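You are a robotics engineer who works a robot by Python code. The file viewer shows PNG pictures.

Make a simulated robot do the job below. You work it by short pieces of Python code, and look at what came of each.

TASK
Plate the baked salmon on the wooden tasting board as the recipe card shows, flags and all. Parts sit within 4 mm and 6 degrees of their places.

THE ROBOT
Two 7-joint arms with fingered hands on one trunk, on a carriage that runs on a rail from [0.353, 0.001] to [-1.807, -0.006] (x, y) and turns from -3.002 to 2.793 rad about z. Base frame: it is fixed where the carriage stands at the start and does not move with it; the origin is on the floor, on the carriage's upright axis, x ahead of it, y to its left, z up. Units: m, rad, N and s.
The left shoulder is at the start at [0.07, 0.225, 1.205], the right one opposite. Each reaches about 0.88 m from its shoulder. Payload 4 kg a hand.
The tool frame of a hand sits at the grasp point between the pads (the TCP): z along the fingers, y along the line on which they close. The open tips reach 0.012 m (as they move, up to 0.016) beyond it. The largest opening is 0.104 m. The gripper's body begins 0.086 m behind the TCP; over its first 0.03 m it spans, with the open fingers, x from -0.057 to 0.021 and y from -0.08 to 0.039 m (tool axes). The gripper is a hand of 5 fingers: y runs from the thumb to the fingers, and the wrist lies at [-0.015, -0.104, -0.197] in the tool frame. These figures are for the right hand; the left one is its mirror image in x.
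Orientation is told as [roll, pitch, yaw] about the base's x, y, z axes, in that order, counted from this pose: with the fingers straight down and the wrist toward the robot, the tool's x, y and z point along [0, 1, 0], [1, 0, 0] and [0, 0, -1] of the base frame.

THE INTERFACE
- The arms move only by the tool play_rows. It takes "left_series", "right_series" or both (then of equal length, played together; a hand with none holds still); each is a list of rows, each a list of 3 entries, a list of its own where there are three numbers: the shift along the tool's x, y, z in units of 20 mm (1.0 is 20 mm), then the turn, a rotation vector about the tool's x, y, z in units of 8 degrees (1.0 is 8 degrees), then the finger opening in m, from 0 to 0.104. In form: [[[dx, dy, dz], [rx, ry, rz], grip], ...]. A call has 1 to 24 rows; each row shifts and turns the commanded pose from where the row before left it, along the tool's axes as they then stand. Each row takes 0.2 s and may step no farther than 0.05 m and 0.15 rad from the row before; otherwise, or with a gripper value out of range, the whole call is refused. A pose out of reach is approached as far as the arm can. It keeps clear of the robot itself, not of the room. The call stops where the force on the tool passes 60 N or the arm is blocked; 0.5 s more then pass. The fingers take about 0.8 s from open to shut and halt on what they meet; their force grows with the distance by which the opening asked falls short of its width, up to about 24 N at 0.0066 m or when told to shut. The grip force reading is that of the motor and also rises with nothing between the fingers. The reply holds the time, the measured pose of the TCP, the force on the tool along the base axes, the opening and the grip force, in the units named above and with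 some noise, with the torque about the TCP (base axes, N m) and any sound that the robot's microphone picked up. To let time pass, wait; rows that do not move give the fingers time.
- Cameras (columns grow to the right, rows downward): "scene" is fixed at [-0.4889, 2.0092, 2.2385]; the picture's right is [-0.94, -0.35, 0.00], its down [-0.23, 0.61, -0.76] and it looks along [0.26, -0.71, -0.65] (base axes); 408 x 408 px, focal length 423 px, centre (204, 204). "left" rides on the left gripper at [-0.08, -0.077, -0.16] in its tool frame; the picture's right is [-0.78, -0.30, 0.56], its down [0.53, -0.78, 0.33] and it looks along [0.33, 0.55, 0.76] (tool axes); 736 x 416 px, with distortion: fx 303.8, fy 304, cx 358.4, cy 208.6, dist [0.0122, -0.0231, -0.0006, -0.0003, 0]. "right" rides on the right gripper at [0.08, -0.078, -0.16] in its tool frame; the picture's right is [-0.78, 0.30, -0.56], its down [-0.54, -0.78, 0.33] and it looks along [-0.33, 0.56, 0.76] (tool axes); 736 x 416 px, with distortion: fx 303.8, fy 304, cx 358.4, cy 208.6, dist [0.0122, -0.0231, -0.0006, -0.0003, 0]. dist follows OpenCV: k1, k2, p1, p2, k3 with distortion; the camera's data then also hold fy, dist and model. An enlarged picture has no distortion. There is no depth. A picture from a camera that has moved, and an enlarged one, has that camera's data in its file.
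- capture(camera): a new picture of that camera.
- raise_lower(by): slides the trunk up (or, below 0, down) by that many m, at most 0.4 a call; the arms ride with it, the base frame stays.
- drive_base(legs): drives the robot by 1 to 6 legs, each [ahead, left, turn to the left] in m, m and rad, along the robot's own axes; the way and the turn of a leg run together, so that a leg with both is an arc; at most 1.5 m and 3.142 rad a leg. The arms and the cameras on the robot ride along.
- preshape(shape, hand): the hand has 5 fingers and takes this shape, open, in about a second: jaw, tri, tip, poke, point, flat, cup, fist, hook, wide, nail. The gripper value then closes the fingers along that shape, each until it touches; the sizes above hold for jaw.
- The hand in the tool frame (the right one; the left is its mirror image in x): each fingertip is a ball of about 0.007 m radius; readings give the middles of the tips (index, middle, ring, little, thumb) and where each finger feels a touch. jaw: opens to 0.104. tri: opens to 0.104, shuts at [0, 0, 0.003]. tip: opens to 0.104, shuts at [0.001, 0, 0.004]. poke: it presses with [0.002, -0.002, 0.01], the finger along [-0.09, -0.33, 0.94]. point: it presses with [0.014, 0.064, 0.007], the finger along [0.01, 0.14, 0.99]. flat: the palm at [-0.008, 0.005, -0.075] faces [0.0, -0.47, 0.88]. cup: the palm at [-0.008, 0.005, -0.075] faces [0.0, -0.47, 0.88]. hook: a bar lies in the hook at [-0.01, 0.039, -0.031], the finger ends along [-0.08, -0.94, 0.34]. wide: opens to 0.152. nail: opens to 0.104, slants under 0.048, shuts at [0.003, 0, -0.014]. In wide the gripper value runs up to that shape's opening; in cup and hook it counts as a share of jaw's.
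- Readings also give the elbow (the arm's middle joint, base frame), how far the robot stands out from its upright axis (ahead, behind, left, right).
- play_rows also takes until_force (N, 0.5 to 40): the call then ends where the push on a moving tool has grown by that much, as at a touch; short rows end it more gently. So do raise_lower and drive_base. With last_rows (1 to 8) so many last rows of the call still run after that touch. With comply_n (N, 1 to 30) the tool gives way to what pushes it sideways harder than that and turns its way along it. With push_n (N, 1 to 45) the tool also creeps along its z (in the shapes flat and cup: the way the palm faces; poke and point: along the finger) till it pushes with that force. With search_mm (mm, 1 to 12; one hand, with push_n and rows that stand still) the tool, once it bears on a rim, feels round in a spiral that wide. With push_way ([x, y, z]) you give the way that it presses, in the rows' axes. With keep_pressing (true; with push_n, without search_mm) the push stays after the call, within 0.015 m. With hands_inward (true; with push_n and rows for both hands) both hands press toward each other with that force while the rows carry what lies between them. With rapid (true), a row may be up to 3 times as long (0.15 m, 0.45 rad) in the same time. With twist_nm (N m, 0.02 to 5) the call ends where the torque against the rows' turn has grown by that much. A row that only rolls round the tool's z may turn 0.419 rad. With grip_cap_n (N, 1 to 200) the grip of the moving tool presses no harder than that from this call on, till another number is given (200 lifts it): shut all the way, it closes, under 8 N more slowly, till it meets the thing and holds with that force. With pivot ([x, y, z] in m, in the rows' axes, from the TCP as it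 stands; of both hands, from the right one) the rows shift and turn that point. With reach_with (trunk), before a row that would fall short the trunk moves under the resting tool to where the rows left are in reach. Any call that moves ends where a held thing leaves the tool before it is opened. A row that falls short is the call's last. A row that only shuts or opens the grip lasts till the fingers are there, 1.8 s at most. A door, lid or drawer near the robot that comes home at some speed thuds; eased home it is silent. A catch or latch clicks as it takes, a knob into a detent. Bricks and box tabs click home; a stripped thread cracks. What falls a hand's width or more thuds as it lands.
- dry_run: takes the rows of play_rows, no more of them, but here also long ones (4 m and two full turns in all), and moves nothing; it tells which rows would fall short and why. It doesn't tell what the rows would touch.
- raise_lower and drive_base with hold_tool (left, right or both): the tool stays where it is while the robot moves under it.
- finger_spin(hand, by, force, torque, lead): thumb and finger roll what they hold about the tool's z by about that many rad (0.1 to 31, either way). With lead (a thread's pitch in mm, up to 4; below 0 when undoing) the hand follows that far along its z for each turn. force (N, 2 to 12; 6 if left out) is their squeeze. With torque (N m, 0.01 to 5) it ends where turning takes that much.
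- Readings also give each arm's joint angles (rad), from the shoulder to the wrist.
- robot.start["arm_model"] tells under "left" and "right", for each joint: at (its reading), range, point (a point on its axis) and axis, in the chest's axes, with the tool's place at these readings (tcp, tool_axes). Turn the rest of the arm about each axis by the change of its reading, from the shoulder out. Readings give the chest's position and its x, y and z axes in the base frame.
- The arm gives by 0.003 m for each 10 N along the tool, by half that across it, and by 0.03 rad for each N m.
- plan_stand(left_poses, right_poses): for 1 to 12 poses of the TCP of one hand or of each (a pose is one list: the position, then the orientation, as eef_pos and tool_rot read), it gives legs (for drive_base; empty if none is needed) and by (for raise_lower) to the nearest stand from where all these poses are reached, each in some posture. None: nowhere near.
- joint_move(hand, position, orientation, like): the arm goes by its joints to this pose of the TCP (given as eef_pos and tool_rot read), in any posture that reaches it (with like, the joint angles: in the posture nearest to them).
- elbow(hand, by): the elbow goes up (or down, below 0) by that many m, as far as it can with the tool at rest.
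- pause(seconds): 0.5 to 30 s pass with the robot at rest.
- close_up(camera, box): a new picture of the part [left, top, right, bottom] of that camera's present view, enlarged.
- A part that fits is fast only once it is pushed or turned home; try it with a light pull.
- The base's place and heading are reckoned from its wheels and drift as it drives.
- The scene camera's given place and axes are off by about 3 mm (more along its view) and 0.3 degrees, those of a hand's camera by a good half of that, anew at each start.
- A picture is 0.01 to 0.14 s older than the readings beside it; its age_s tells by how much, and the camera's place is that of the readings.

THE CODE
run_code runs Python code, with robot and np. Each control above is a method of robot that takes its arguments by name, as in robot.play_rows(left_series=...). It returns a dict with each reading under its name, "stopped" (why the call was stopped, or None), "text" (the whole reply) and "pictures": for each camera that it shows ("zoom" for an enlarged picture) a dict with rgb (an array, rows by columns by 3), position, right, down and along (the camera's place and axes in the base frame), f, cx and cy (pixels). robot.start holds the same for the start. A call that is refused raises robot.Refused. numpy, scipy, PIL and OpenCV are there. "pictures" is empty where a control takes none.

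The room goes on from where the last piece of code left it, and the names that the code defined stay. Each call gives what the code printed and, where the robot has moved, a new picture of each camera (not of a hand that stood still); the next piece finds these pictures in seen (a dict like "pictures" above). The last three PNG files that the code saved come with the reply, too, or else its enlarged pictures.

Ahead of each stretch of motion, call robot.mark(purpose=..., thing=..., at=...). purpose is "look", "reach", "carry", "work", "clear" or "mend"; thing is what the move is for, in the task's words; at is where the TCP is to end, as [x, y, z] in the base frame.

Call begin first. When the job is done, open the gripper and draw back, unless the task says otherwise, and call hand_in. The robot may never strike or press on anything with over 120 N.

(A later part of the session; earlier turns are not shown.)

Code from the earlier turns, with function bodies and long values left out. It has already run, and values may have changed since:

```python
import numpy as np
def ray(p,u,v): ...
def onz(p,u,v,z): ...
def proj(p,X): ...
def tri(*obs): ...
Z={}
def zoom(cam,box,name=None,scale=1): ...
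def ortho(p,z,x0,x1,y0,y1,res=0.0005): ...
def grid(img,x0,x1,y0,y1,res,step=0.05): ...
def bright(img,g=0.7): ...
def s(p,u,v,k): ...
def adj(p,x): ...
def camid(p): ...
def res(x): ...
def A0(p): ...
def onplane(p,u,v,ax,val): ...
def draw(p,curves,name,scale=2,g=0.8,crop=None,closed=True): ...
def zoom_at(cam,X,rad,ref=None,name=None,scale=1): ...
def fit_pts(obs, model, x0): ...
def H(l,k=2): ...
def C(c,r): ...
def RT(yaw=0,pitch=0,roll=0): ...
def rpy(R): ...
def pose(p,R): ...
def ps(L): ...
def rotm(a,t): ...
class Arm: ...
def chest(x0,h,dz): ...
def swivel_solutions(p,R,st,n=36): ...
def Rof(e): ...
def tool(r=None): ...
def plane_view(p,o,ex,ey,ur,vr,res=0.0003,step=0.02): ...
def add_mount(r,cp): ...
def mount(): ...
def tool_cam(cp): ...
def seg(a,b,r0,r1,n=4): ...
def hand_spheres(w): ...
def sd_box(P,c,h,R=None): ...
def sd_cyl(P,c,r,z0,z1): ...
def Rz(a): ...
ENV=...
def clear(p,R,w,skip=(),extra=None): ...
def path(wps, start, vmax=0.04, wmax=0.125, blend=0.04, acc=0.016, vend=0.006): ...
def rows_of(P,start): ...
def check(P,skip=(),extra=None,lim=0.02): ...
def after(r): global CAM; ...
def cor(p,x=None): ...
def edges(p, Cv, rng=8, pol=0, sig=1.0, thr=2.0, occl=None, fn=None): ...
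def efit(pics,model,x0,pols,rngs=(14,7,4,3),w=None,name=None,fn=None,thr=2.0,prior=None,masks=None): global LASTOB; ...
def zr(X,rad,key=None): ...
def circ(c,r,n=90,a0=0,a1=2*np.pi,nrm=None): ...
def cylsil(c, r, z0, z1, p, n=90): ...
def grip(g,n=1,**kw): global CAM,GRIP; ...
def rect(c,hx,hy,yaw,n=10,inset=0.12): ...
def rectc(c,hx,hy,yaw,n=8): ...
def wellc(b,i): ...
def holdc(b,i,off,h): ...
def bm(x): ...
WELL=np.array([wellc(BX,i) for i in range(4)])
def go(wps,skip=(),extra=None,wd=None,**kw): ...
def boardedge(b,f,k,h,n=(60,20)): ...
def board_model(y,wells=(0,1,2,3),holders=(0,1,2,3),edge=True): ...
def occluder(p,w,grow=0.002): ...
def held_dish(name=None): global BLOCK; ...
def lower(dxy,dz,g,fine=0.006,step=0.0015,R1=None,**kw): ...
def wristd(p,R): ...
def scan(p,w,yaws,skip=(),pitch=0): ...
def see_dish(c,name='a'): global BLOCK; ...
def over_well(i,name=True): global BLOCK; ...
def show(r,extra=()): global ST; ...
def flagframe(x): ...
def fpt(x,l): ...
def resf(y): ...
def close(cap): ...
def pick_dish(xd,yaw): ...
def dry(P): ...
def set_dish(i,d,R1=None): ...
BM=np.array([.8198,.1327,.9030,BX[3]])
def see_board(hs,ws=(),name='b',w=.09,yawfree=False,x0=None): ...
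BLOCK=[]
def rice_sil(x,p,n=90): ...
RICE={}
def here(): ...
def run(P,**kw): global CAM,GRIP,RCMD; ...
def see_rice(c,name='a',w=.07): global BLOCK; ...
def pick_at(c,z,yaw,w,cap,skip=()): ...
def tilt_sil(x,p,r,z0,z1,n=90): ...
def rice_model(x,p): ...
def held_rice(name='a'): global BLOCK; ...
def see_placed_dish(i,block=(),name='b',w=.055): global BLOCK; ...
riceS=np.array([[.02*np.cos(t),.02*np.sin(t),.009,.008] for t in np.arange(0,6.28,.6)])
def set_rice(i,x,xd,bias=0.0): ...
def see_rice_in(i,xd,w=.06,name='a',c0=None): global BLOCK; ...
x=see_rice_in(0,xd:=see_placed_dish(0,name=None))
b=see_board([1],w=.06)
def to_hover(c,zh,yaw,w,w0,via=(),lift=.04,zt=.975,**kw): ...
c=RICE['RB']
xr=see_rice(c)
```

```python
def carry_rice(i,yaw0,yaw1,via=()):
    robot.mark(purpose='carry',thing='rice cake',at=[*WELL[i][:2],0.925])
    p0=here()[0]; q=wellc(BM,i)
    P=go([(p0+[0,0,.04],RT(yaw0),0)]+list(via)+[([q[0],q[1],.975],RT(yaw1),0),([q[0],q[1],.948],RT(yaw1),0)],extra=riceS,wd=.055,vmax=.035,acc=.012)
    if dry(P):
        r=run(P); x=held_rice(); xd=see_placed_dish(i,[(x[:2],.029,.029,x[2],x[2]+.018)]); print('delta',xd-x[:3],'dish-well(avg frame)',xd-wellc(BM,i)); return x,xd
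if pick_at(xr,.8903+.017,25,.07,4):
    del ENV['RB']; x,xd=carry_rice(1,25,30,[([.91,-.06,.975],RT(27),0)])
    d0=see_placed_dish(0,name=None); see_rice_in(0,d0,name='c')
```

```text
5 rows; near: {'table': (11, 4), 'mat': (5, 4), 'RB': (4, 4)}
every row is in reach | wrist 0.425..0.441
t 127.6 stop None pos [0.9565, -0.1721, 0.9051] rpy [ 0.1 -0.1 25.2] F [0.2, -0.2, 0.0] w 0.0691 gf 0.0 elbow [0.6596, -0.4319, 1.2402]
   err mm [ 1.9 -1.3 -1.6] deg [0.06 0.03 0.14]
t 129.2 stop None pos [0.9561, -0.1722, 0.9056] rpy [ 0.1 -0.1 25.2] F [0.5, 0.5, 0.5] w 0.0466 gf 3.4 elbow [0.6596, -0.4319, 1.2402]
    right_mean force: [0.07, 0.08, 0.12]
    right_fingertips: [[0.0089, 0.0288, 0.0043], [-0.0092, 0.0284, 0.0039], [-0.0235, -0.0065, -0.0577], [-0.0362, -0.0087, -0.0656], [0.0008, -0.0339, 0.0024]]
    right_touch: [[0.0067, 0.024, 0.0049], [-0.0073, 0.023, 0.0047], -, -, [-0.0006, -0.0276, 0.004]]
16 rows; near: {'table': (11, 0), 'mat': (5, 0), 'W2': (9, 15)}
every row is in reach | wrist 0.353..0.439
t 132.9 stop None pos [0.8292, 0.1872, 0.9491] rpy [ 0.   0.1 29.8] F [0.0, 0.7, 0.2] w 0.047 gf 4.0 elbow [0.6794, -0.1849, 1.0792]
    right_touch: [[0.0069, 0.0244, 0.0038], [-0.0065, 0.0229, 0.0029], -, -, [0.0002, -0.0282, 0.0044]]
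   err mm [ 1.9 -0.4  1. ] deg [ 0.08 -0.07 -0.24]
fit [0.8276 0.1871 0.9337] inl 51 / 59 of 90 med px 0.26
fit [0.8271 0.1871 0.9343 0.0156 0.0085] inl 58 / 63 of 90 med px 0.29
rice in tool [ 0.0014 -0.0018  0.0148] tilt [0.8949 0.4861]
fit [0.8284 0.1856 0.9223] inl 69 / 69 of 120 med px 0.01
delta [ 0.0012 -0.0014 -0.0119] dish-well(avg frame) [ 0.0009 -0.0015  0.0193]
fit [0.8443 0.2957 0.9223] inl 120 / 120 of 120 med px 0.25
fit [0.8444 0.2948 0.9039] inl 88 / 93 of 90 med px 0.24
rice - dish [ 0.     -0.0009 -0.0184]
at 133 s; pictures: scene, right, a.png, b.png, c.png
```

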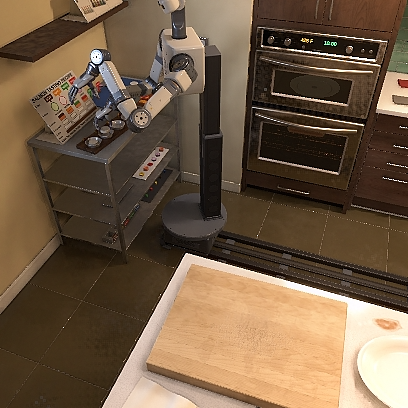

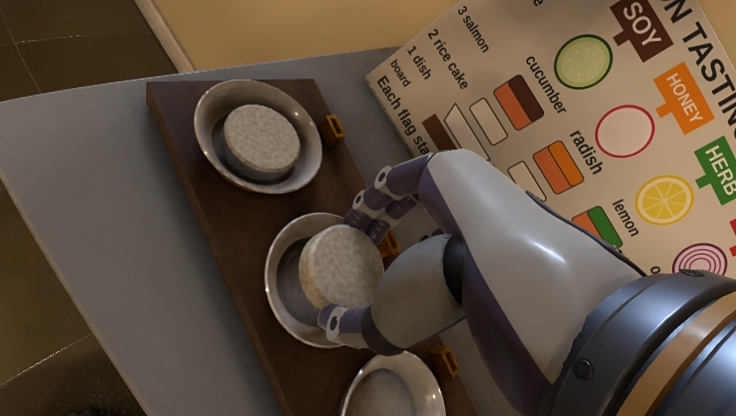

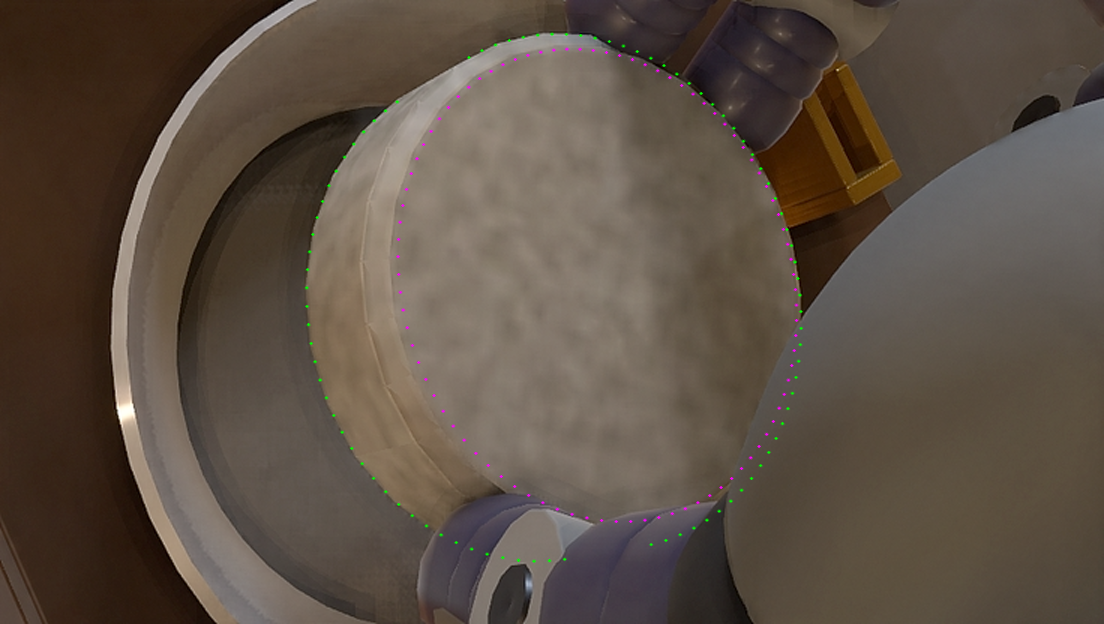

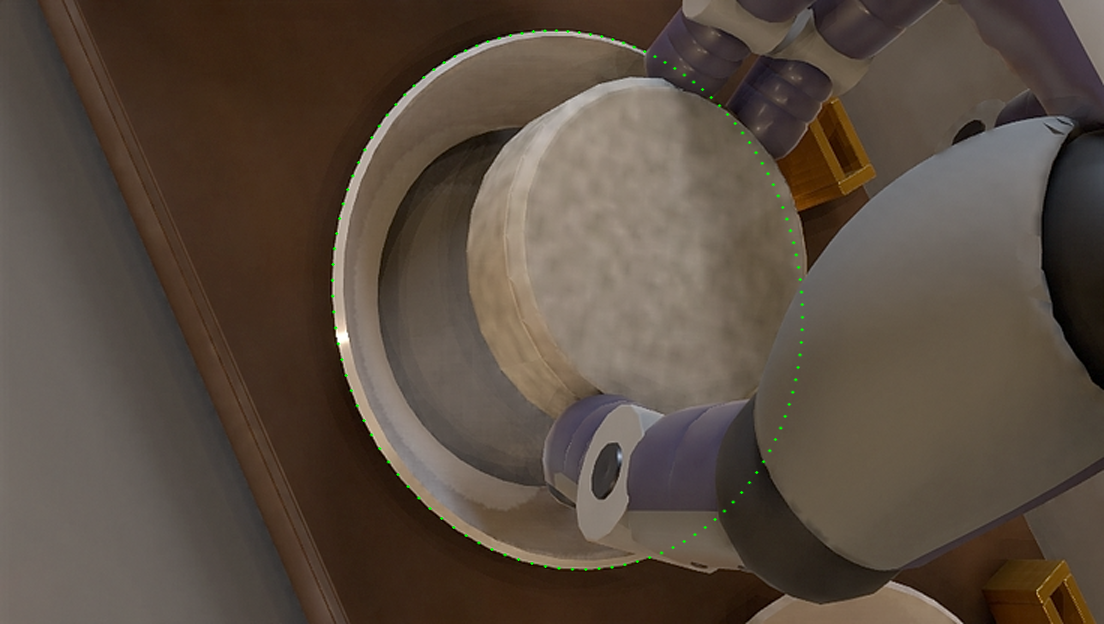

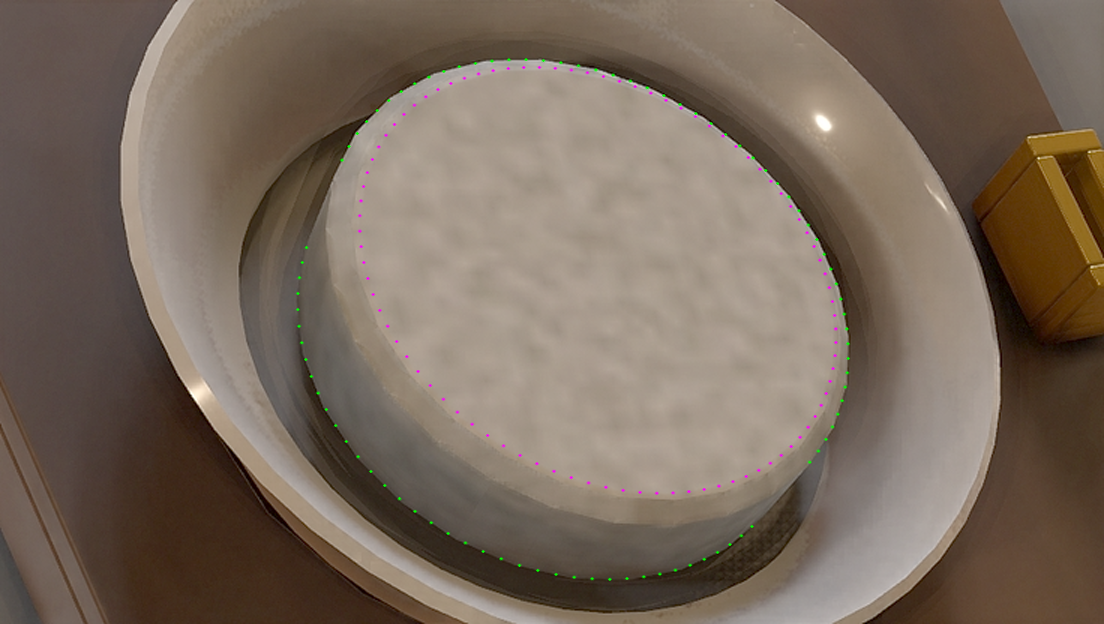

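```python
def set_rice(i,x,xd,bias=-.0013):
    tp,R,_=here(); d=xd-x[:3]; dxy=d[:2]+bias*R[:2,1]
    r=lower(dxy,xd[2]+.0025-tp[2],0,fine=.004,step=.002,until_force=2.5)
    x=held_rice('c'); xd=see_placed_dish(i,[(x[:2],.029,.029,x[2],x[2]+.018)],name=None); d=xd-x[:3]; print('held: dish - rice',d,'in tool',R.T@d,'above floor',x[2]-xd[2]+.0185)
    return np.hypot(*(d[:2]+bias*R[:2,1]))<.0025
def release_to(c,zh,yaw,w,w0,rise=(.0006,.003,.008,.016),lift=.045,zt=.98,via=(),vmax=.04,skip=()):
    p0,Rr,_=here(); P=[(p0+[0,0,z],Rr,w0) for z in rise]
    c=np.array(c[:2]); P+=path([(p0+[0,0,lift],Rr,w0)]+list(via)+[([c[0],c[1],zt],RT(yaw),w),([c[0],c[1],zh],RT(yaw),w)],P[-1],vmax=vmax)
    check(P,skip)
    if dry(P): return run(P)
if set_rice(1,x,xd):
    c=RICE['RC']=np.array([1.002,-.299,.89])
    robot.mark(purpose='reach',thing='rice cake',at=[c[0],c[1],.907])
    r=release_to(c,.94,15,.07,.058); xr=see_rice(c)
```

```text
t 134.8 stop None pos [0.8286, 0.1857, 0.9244] rpy [-0.1  0.1 29.7] F [-0.7, -0.2, 0.1] w 0.047 gf 3.6 elbow [0.6704, -0.1862, 1.0747]
    right_touch: [[0.0071, 0.0246, 0.004], [-0.0077, 0.027, 0.0036], -, -, [0.0001, -0.0292, 0.0035]]
   err mm [-0.3  1.2 -0.5] deg [-0.03  0.01 -0.29]
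fit [0.8272 0.1863 0.9093] inl 49 / 58 of 90 med px 0.25
fit [0.827  0.1862 0.9094 0.0056 0.005 ] inl 54 / 62 of 90 med px 0.25
rice in tool [ 0.0014 -0.0016  0.0149] tilt [0.3204 0.2891]
fit [0.829  0.1864 0.9216] inl 69 / 71 of 120 med px 0.02
held: dish - rice [0.002  0.0002 0.0122] in tool [-0.0008  0.0018 -0.0122] above floor 0.006312947122269191
22 rows; near: {'board': (7, 0), 'W2': (-9, 0)}
every row is in reach | wrist 0.357..0.485
t 140.8 stop None pos [1.002, -0.2992, 0.9392] rpy [ 0.2 -0.2 15.4] F [0.1, 0.1, -0.2] w 0.0689 gf 0.1 elbow [0.6332, -0.4517, 1.2697]
   err mm [-0.1 -0.8 -0.7] deg [ 0.26 -0.09  0.21]
fit [ 1.0053 -0.2996  0.8911] inl 83 / 83 of 90 med px 0.25
at 141 s; pictures: scene, right, c.png, a.png
```

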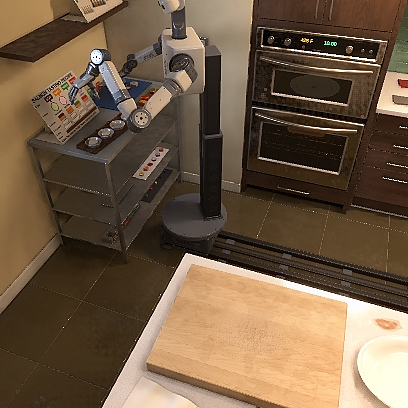

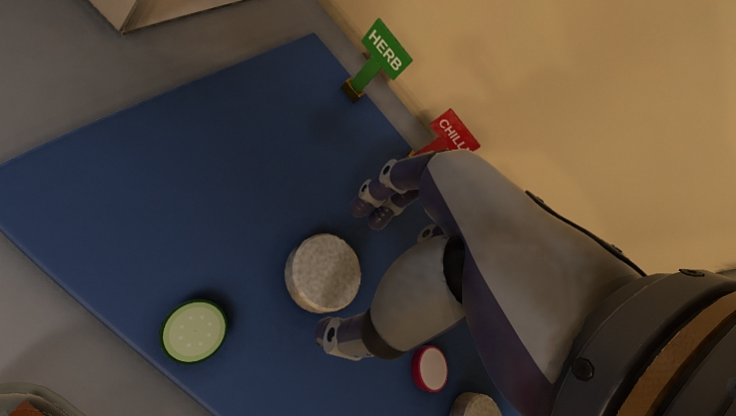

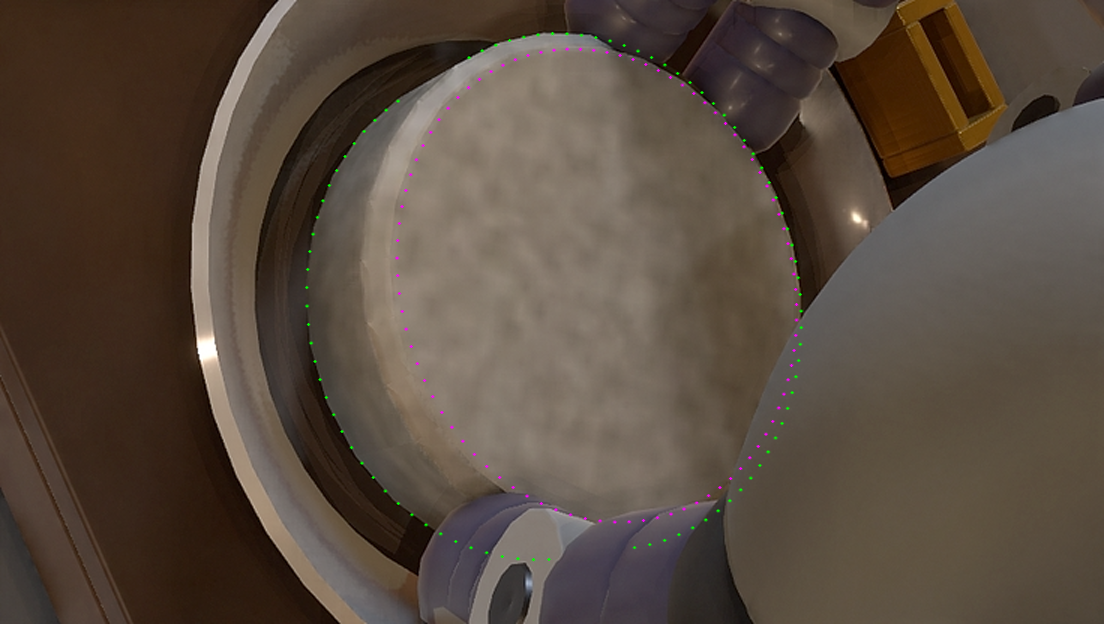

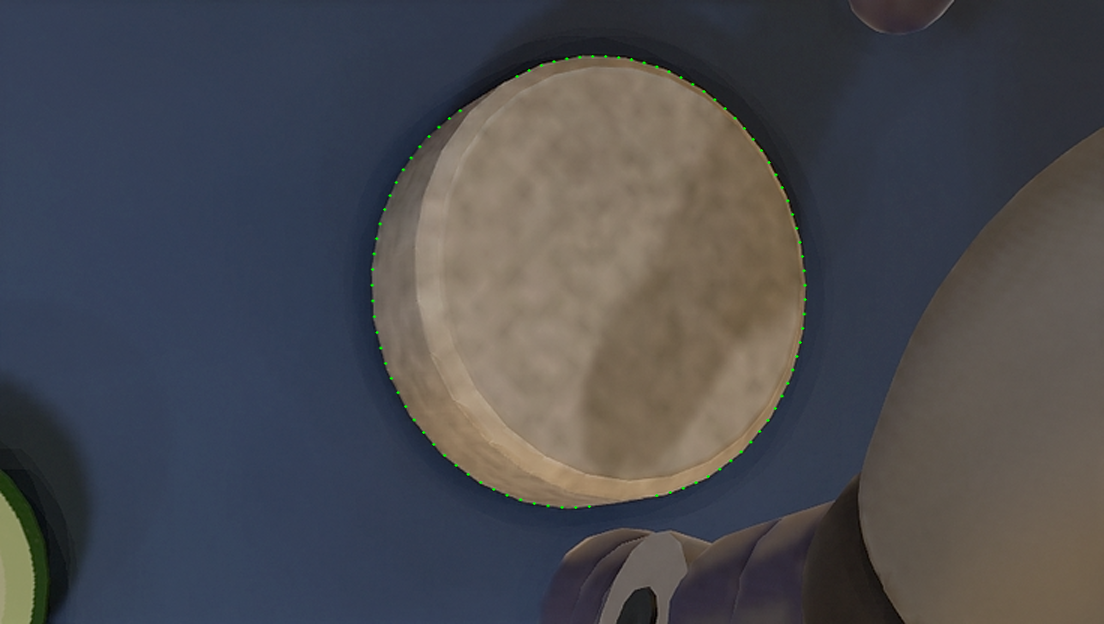

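```python
zr([.921,-.259,.895],.025,'cuc_rc'); zr([1.007,-.422,.895],.025,'rad_rc')
if pick_at(xr,xr[2]+.017,15,.07,4):
    del ENV['RC']; x,xd=carry_rice(2,15,25,[([.93,-.20,.975],RT(18),0)])
    d0=see_placed_dish(1,name=None); see_rice_in(1,d0,name='c')
```

```text
5 rows; near: {'table': (12, 4), 'mat': (6, 4), 'RC': (6, 4)}
every row is in reach | wrist 0.488..0.504
t 142.0 stop None pos [1.0044, -0.2987, 0.9105] rpy [ 0.2 -0.2 15.4] F [0.4, 0.6, 0.3] w 0.0689 gf 0.0 elbow [0.639, -0.4452, 1.2519]
   err mm [0.2 1.4 1.4] deg [ 0.22 -0.2   0.32]
t 143.8 stop None pos [1.0044, -0.2987, 0.9107] rpy [ 0.2 -0.3 15.4] F [1.1, 0.2, -0.1] w 0.0457 gf 4.0 elbow [0.6384, -0.4453, 1.2522]
    right_mean force: [-0.1, 0.08, 0.37]
    right_fingertips: [[0.0086, 0.0284, 0.0042], [-0.008, 0.029, 0.0044], [-0.0253, -0.0073, -0.0601], [-0.0358, -0.0078, -0.066], [-0.0006, -0.0333, 0.0026]]
    right_touch: [[0.0067, 0.0232, 0.0051], [-0.0078, 0.0224, 0.0053], -, -, [-0.0009, -0.0278, 0.0046]]
18 rows; near: {'table': (14, 0), 'mat': (8, 0), 'W3': (9, 17)}
every row is in reach | wrist 0.319..0.499
t 147.8 stop None pos [0.8129, 0.0775, 0.9469] rpy [ 0.1  0.  24.9] F [-0.2, -0.3, 0.0] w 0.0459 gf 3.7 elbow [0.614, -0.2728, 1.0807]
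    right_touch: [[0.0089, 0.0235, 0.0052], [-0.0084, 0.0241, 0.0055], -, -, [-0.0015, -0.0278, 0.0039]]
   err mm [ 0.5 -1.1 -1.7] deg [ 0.17  0.05 -0.08]
fit [0.8122 0.0753 0.9282] inl 47 / 49 of 90 med px 0.23
fit [ 0.8123  0.0753  0.9281 -0.0002  0.007 ] inl 52 / 54 of 90 med px 0.20
rice in tool [-0.0016 -0.0011  0.0182] tilt [-0.0124  0.4038]
fit [0.8124 0.0781 0.9209] inl 68 / 68 of 120 med px 0.01
delta [ 0.0001  0.0028 -0.0071] dish-well(avg frame) [ 0.0003 -0.0002  0.0179]
fit [0.8274 0.1862 0.9207] inl 120 / 120 of 120 med px 0.03
fit [0.8259 0.1862 0.9024] inl 91 / 93 of 90 med px 0.22
rice - dish [-0.0015 -0.     -0.0183]
at 148 s; pictures: scene, right, a.png, b.png, c.png
```

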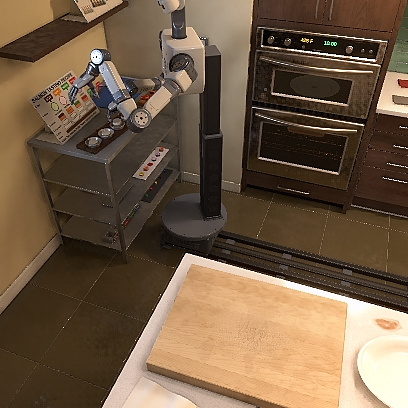

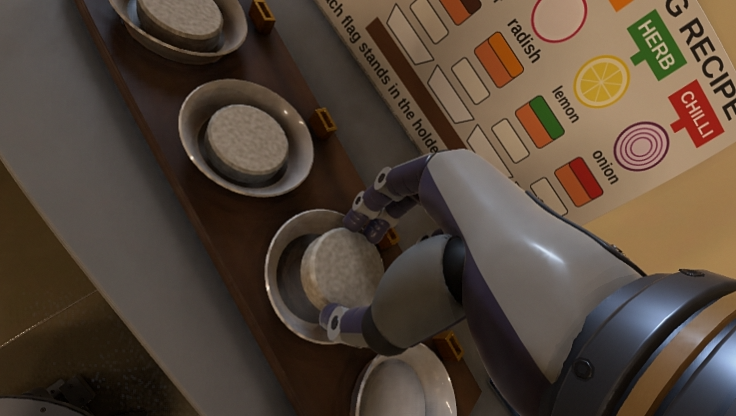

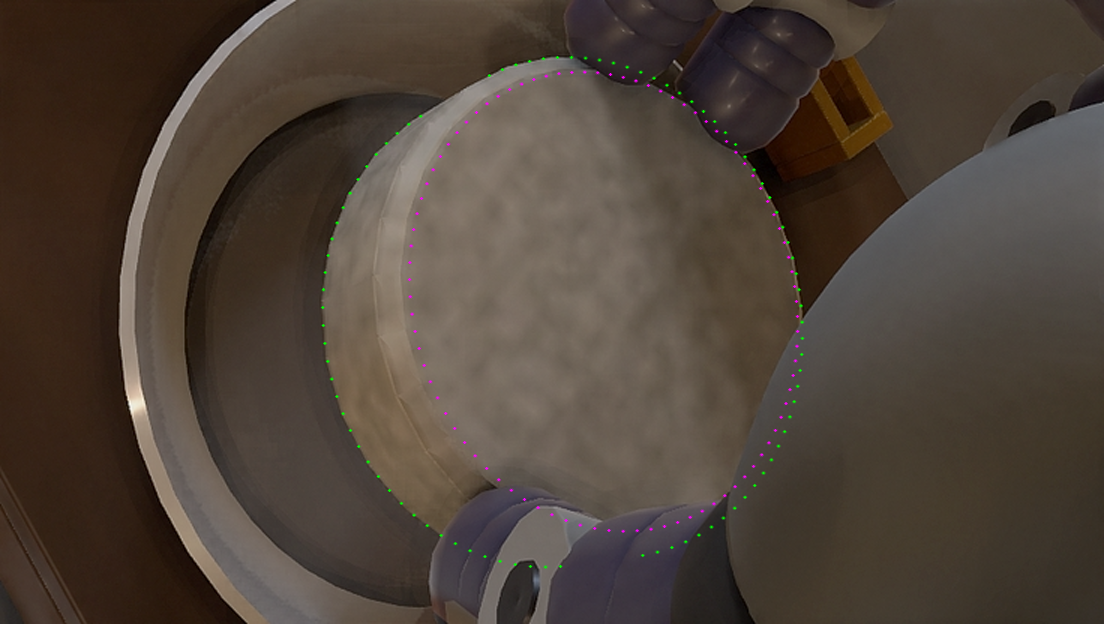

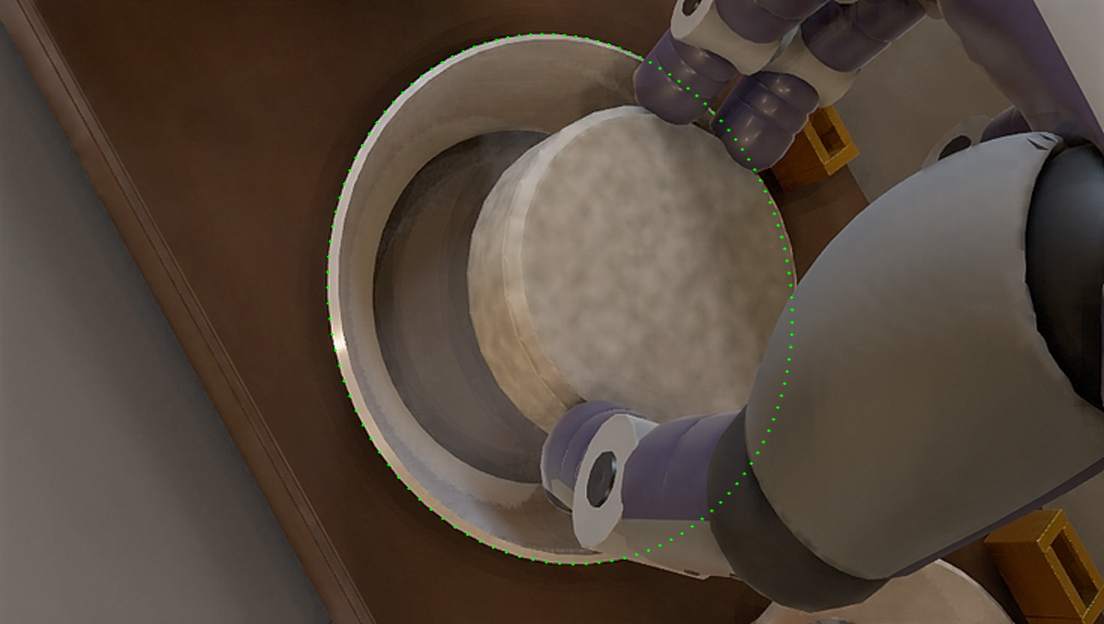

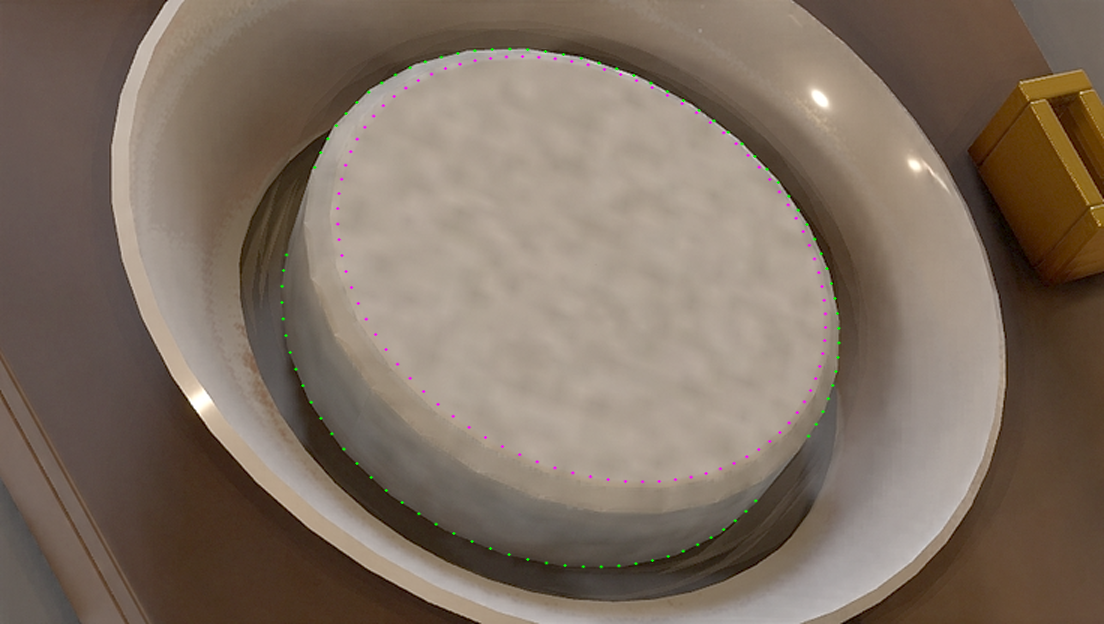

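```python
if set_rice(2,x,xd,-.0007):
    c=RICE['RD']=np.array([1.002,-.491,.89])
    robot.mark(purpose='reach',thing='rice cake',at=[c[0],c[1],.907])
    r=release_to(c,.94,0,.07,.058,via=[([.90,-.15,.99],RT(15),.065)]); xr=see_rice(c)
```

```text
t 149.4 stop None pos [0.8117, 0.0807, 0.925] rpy [ 0.2 -0.1 24.9] F [-0.7, -0.7, 1.2] w 0.0455 gf 4.5 elbow [0.6112, -0.2765, 1.079]
    right_touch: [[0.0081, 0.0225, 0.0059], [-0.0087, 0.0296, 0.0037], -, -, [-0.0002, -0.0281, 0.004]]
   err mm [-1.5  1.4  0.9] deg [ 0.11  0.03 -0.13]
fit [0.8105 0.0793 0.905 ] inl 45 / 51 of 90 med px 0.23
fit [0.8103 0.0793 0.9054 0.0089 0.0036] inl 51 / 57 of 90 med px 0.23
rice in tool [-0.0014 -0.001   0.019 ] tilt [0.5077 0.2072]
fit [0.812  0.0786 0.9208] inl 68 / 69 of 120 med px 0.25
held: dish - rice [ 0.0017 -0.0007  0.0154] in tool [-0.0014  0.0012 -0.0154] above floor 0.0030929015863601465
24 rows; near: {'board': (7, 0), 'W3': (-9, 0)}
every row is in reach | wrist 0.314..0.568
t 155.8 stop None pos [1.004, -0.4918, 0.9409] rpy [-0.4  0.   0. ] F [-0.6, 0.2, 1.2] w 0.071 gf 0.1 elbow [0.5935, -0.4372, 1.2188]
   err mm [ 2.3 -1.6  0.2] deg [-0.27  0.15  0.01]
fit [ 0.9997 -0.4905  0.8912] inl 78 / 78 of 90 med px 0.24
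at 156 s; pictures: scene, right, c.png, a.png
```

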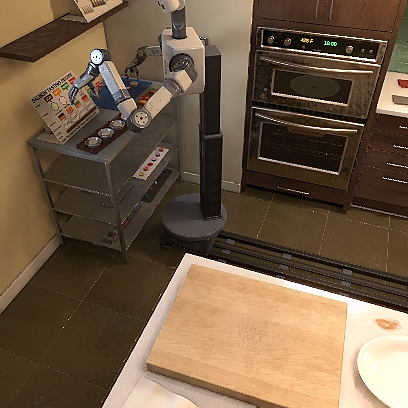

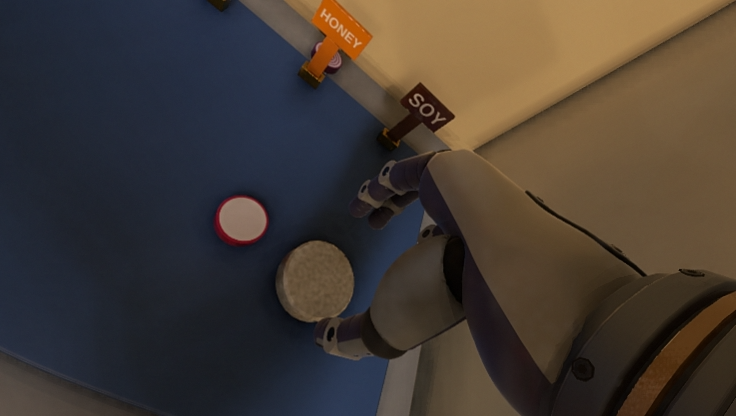

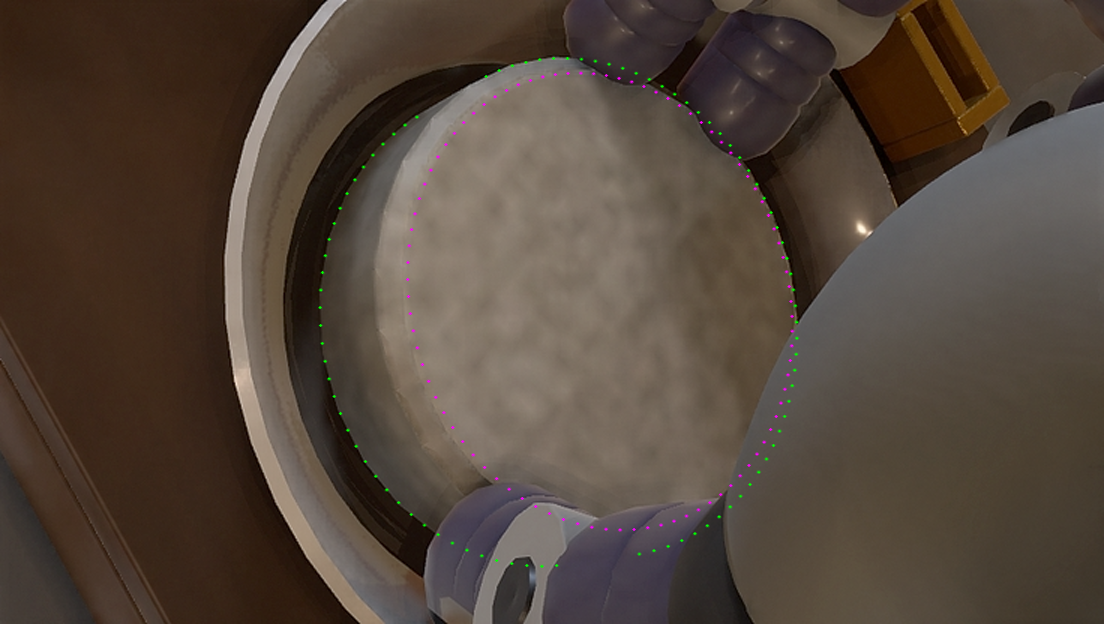

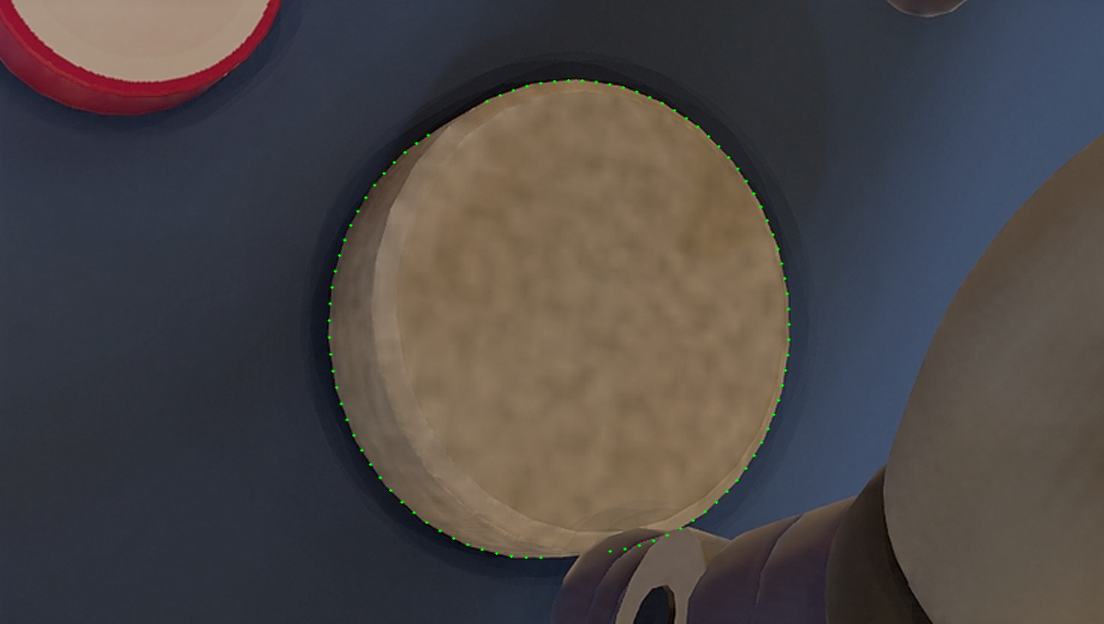

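```python
zr([1.007,-.422,.895],.025,'rad_rd')
if pick_at(xr,xr[2]+.0165,0,.07,4):
    del ENV['RD']; x,xd=carry_rice(3,0,25,[([.92,-.30,.98],RT(10),0)])
    d0=see_placed_dish(2,name=None); see_rice_in(2,d0,name='c')
```

```text
5 rows; near: {'table': (11, 4), 'mat': (5, 4), 'RD': (3, 4)}
every row is in reach | wrist 0.569..0.579
t 157.2 stop None pos [0.9977, -0.4899, 0.9078] rpy [-0.4  0.   0. ] F [-0.6, 0.7, 0.5] w 0.071 gf 0.0 elbow [0.5986, -0.4292, 1.2048]
   err mm [-0.6  1.1 -0.3] deg [-0.23  0.01 -0.05]
t 158.7 stop None pos [0.9978, -0.49, 0.9079] rpy [-0.5  0.   0. ] F [-0.2, -0.9, -1.0] w 0.0466 gf 3.9 elbow [0.5986, -0.4292, 1.2048]
    right_mean force: [0.11, 0.0, 0.2]
    right_fingertips: [[0.0092, 0.0279, 0.0036], [-0.0089, 0.0272, 0.0042], [-0.0252, -0.0074, -0.0585], [-0.0371, -0.0075, -0.0649], [0.0, -0.0343, 0.0036]]
    right_touch: [[0.0081, 0.0219, 0.004], [-0.0074, 0.0218, 0.004], -, -, [0.0012, -0.0301, 0.0043]]
20 rows; near: {'table': (12, 0), 'mat': (6, 0), 'W4': (9, 19)}
every row is in reach | wrist 0.282..0.575
t 163.3 stop None pos [0.7959, -0.0307, 0.9487] rpy [ 0.3 -0.2 25. ] F [0.9, 0.4, -0.6] w 0.0451 gf 3.7 elbow [0.5059, -0.3353, 1.1052]
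    right_touch: [[0.0077, 0.0218, 0.0051], [-0.007, 0.0212, 0.0062], -, -, [0.0009, -0.0288, 0.0042]]
   err mm [-1.4 -0.3 -0.5] deg [ 0.42 -0.1  -0.11]
fit [ 0.7906 -0.0311  0.9351] inl 34 / 44 of 90 med px 0.53
fit [ 0.7934 -0.0315  0.9312 -0.1018 -0.0029] inl 48 / 54 of 90 med px 0.47
rice in tool [ 0.0003 -0.0021  0.0162] tilt [-5.8327 -0.1635]
fit [ 0.7971 -0.0322  0.921 ] inl 64 / 65 of 120 med px 0.04
delta [ 0.0038 -0.0007 -0.0102] dish-well(avg frame) [ 0.0004 -0.0015  0.018 ]
fit [0.8126 0.0781 0.921 ] inl 120 / 120 of 120 med px 0.23
fit [0.8122 0.077  0.9027] inl 92 / 93 of 90 med px 0.24
rice - dish [-0.0003 -0.0011 -0.0183]
at 163 s; pictures: scene, right, a.png, b.png, c.png
```

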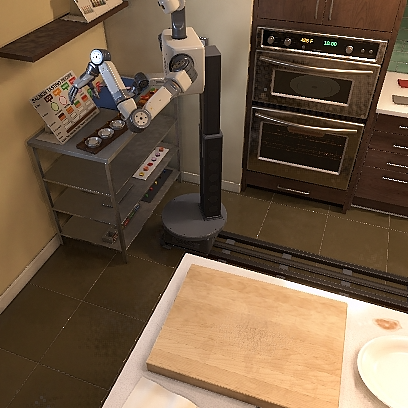

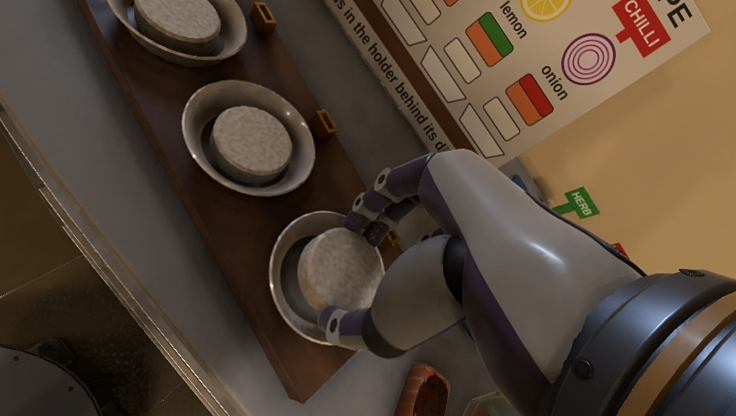

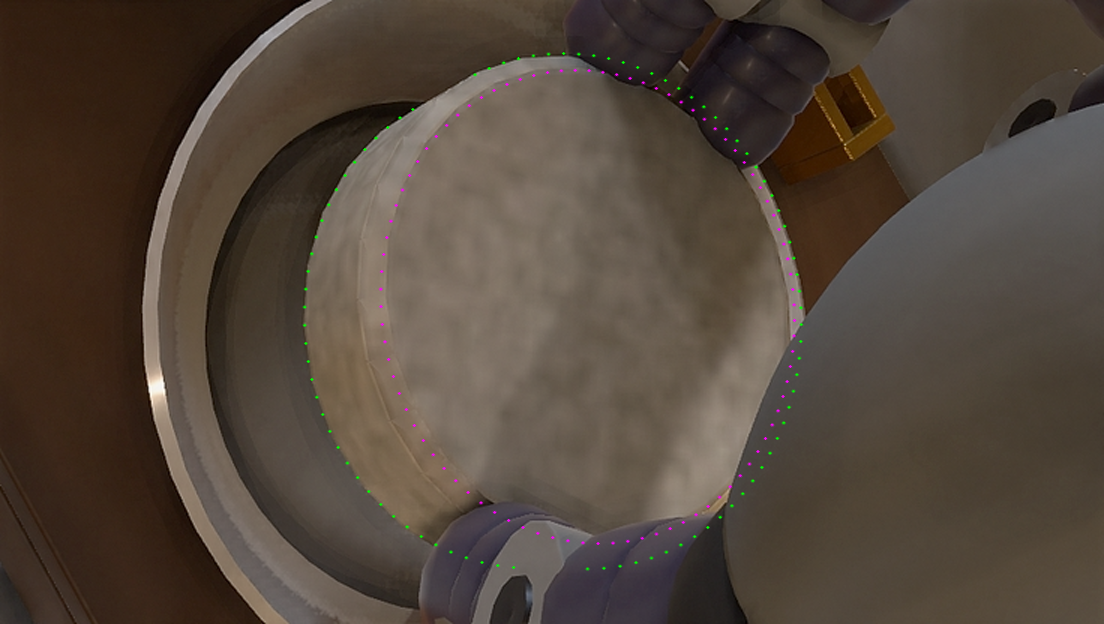

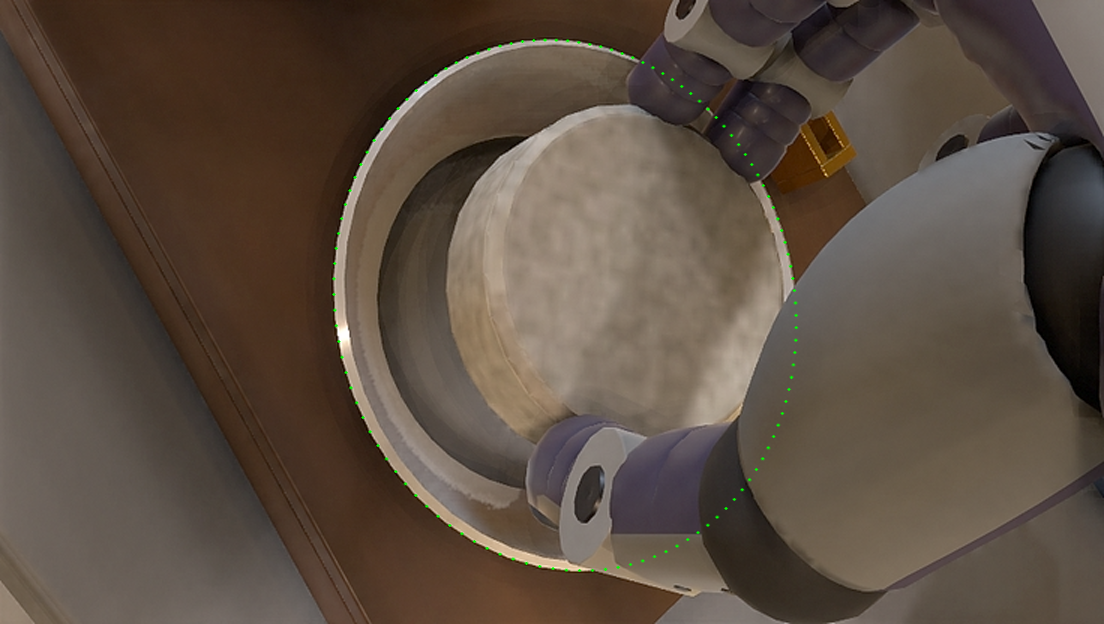

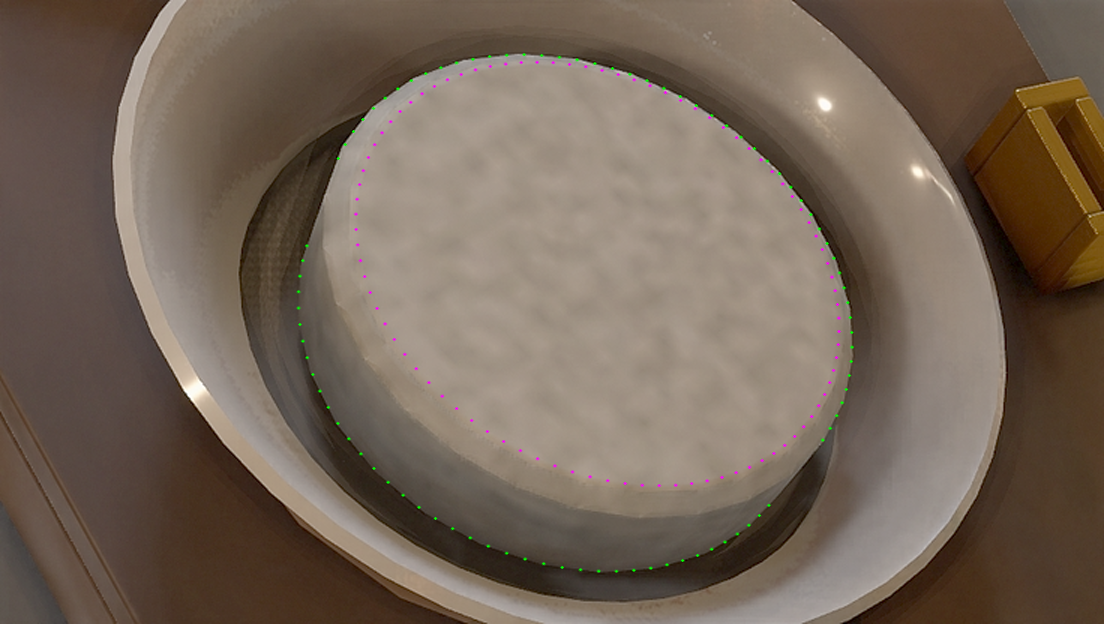

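```python
tp,R,_=here(); x[:3]=tp+R@[.0005,-.0022,.017]
ok=set_rice(3,x,xd,-.0007); print(ok)
zoom('scene',[118,78,168,118],'T1',2.5)
zr([.797,-.168,.895],.045,'soy_w4'); draw(Z['soy_w4'],[],'a',1.5,.7)
```

```text
t 164.9 stop None pos [0.8002, -0.0322, 0.9252] rpy [-0.2 -0.2 25. ] F [-0.6, 1.1, 1.0] w 0.0451 gf 4.2 elbow [0.502, -0.3359, 1.1063]
    right_touch: [[0.0084, 0.0224, 0.0056], [-0.0084, 0.0261, 0.0037], -, -, [0.0016, -0.0303, 0.004]]
   err mm [-0.7 -0.3  2.1] deg [-0.16 -0.26  0.02]
fit [ 0.7954 -0.0331  0.9077] inl 48 / 58 of 90 med px 0.32
fit [ 0.795  -0.0332  0.9082  0.0173  0.0119] inl 53 / 62 of 90 med px 0.31
rice in tool [ 0.0006 -0.0031  0.0174] tilt [0.9934 0.6803]
fit [ 0.7958 -0.0312  0.9221] inl 70 / 71 of 120 med px 0.03
held: dish - rice [0.0008 0.002  0.0139] in tool [ 0.0015  0.0016 -0.0139] above floor 0.004610302322603215
True
at 165 s; pictures: scene, right, c.png, T1.png, a.png
```

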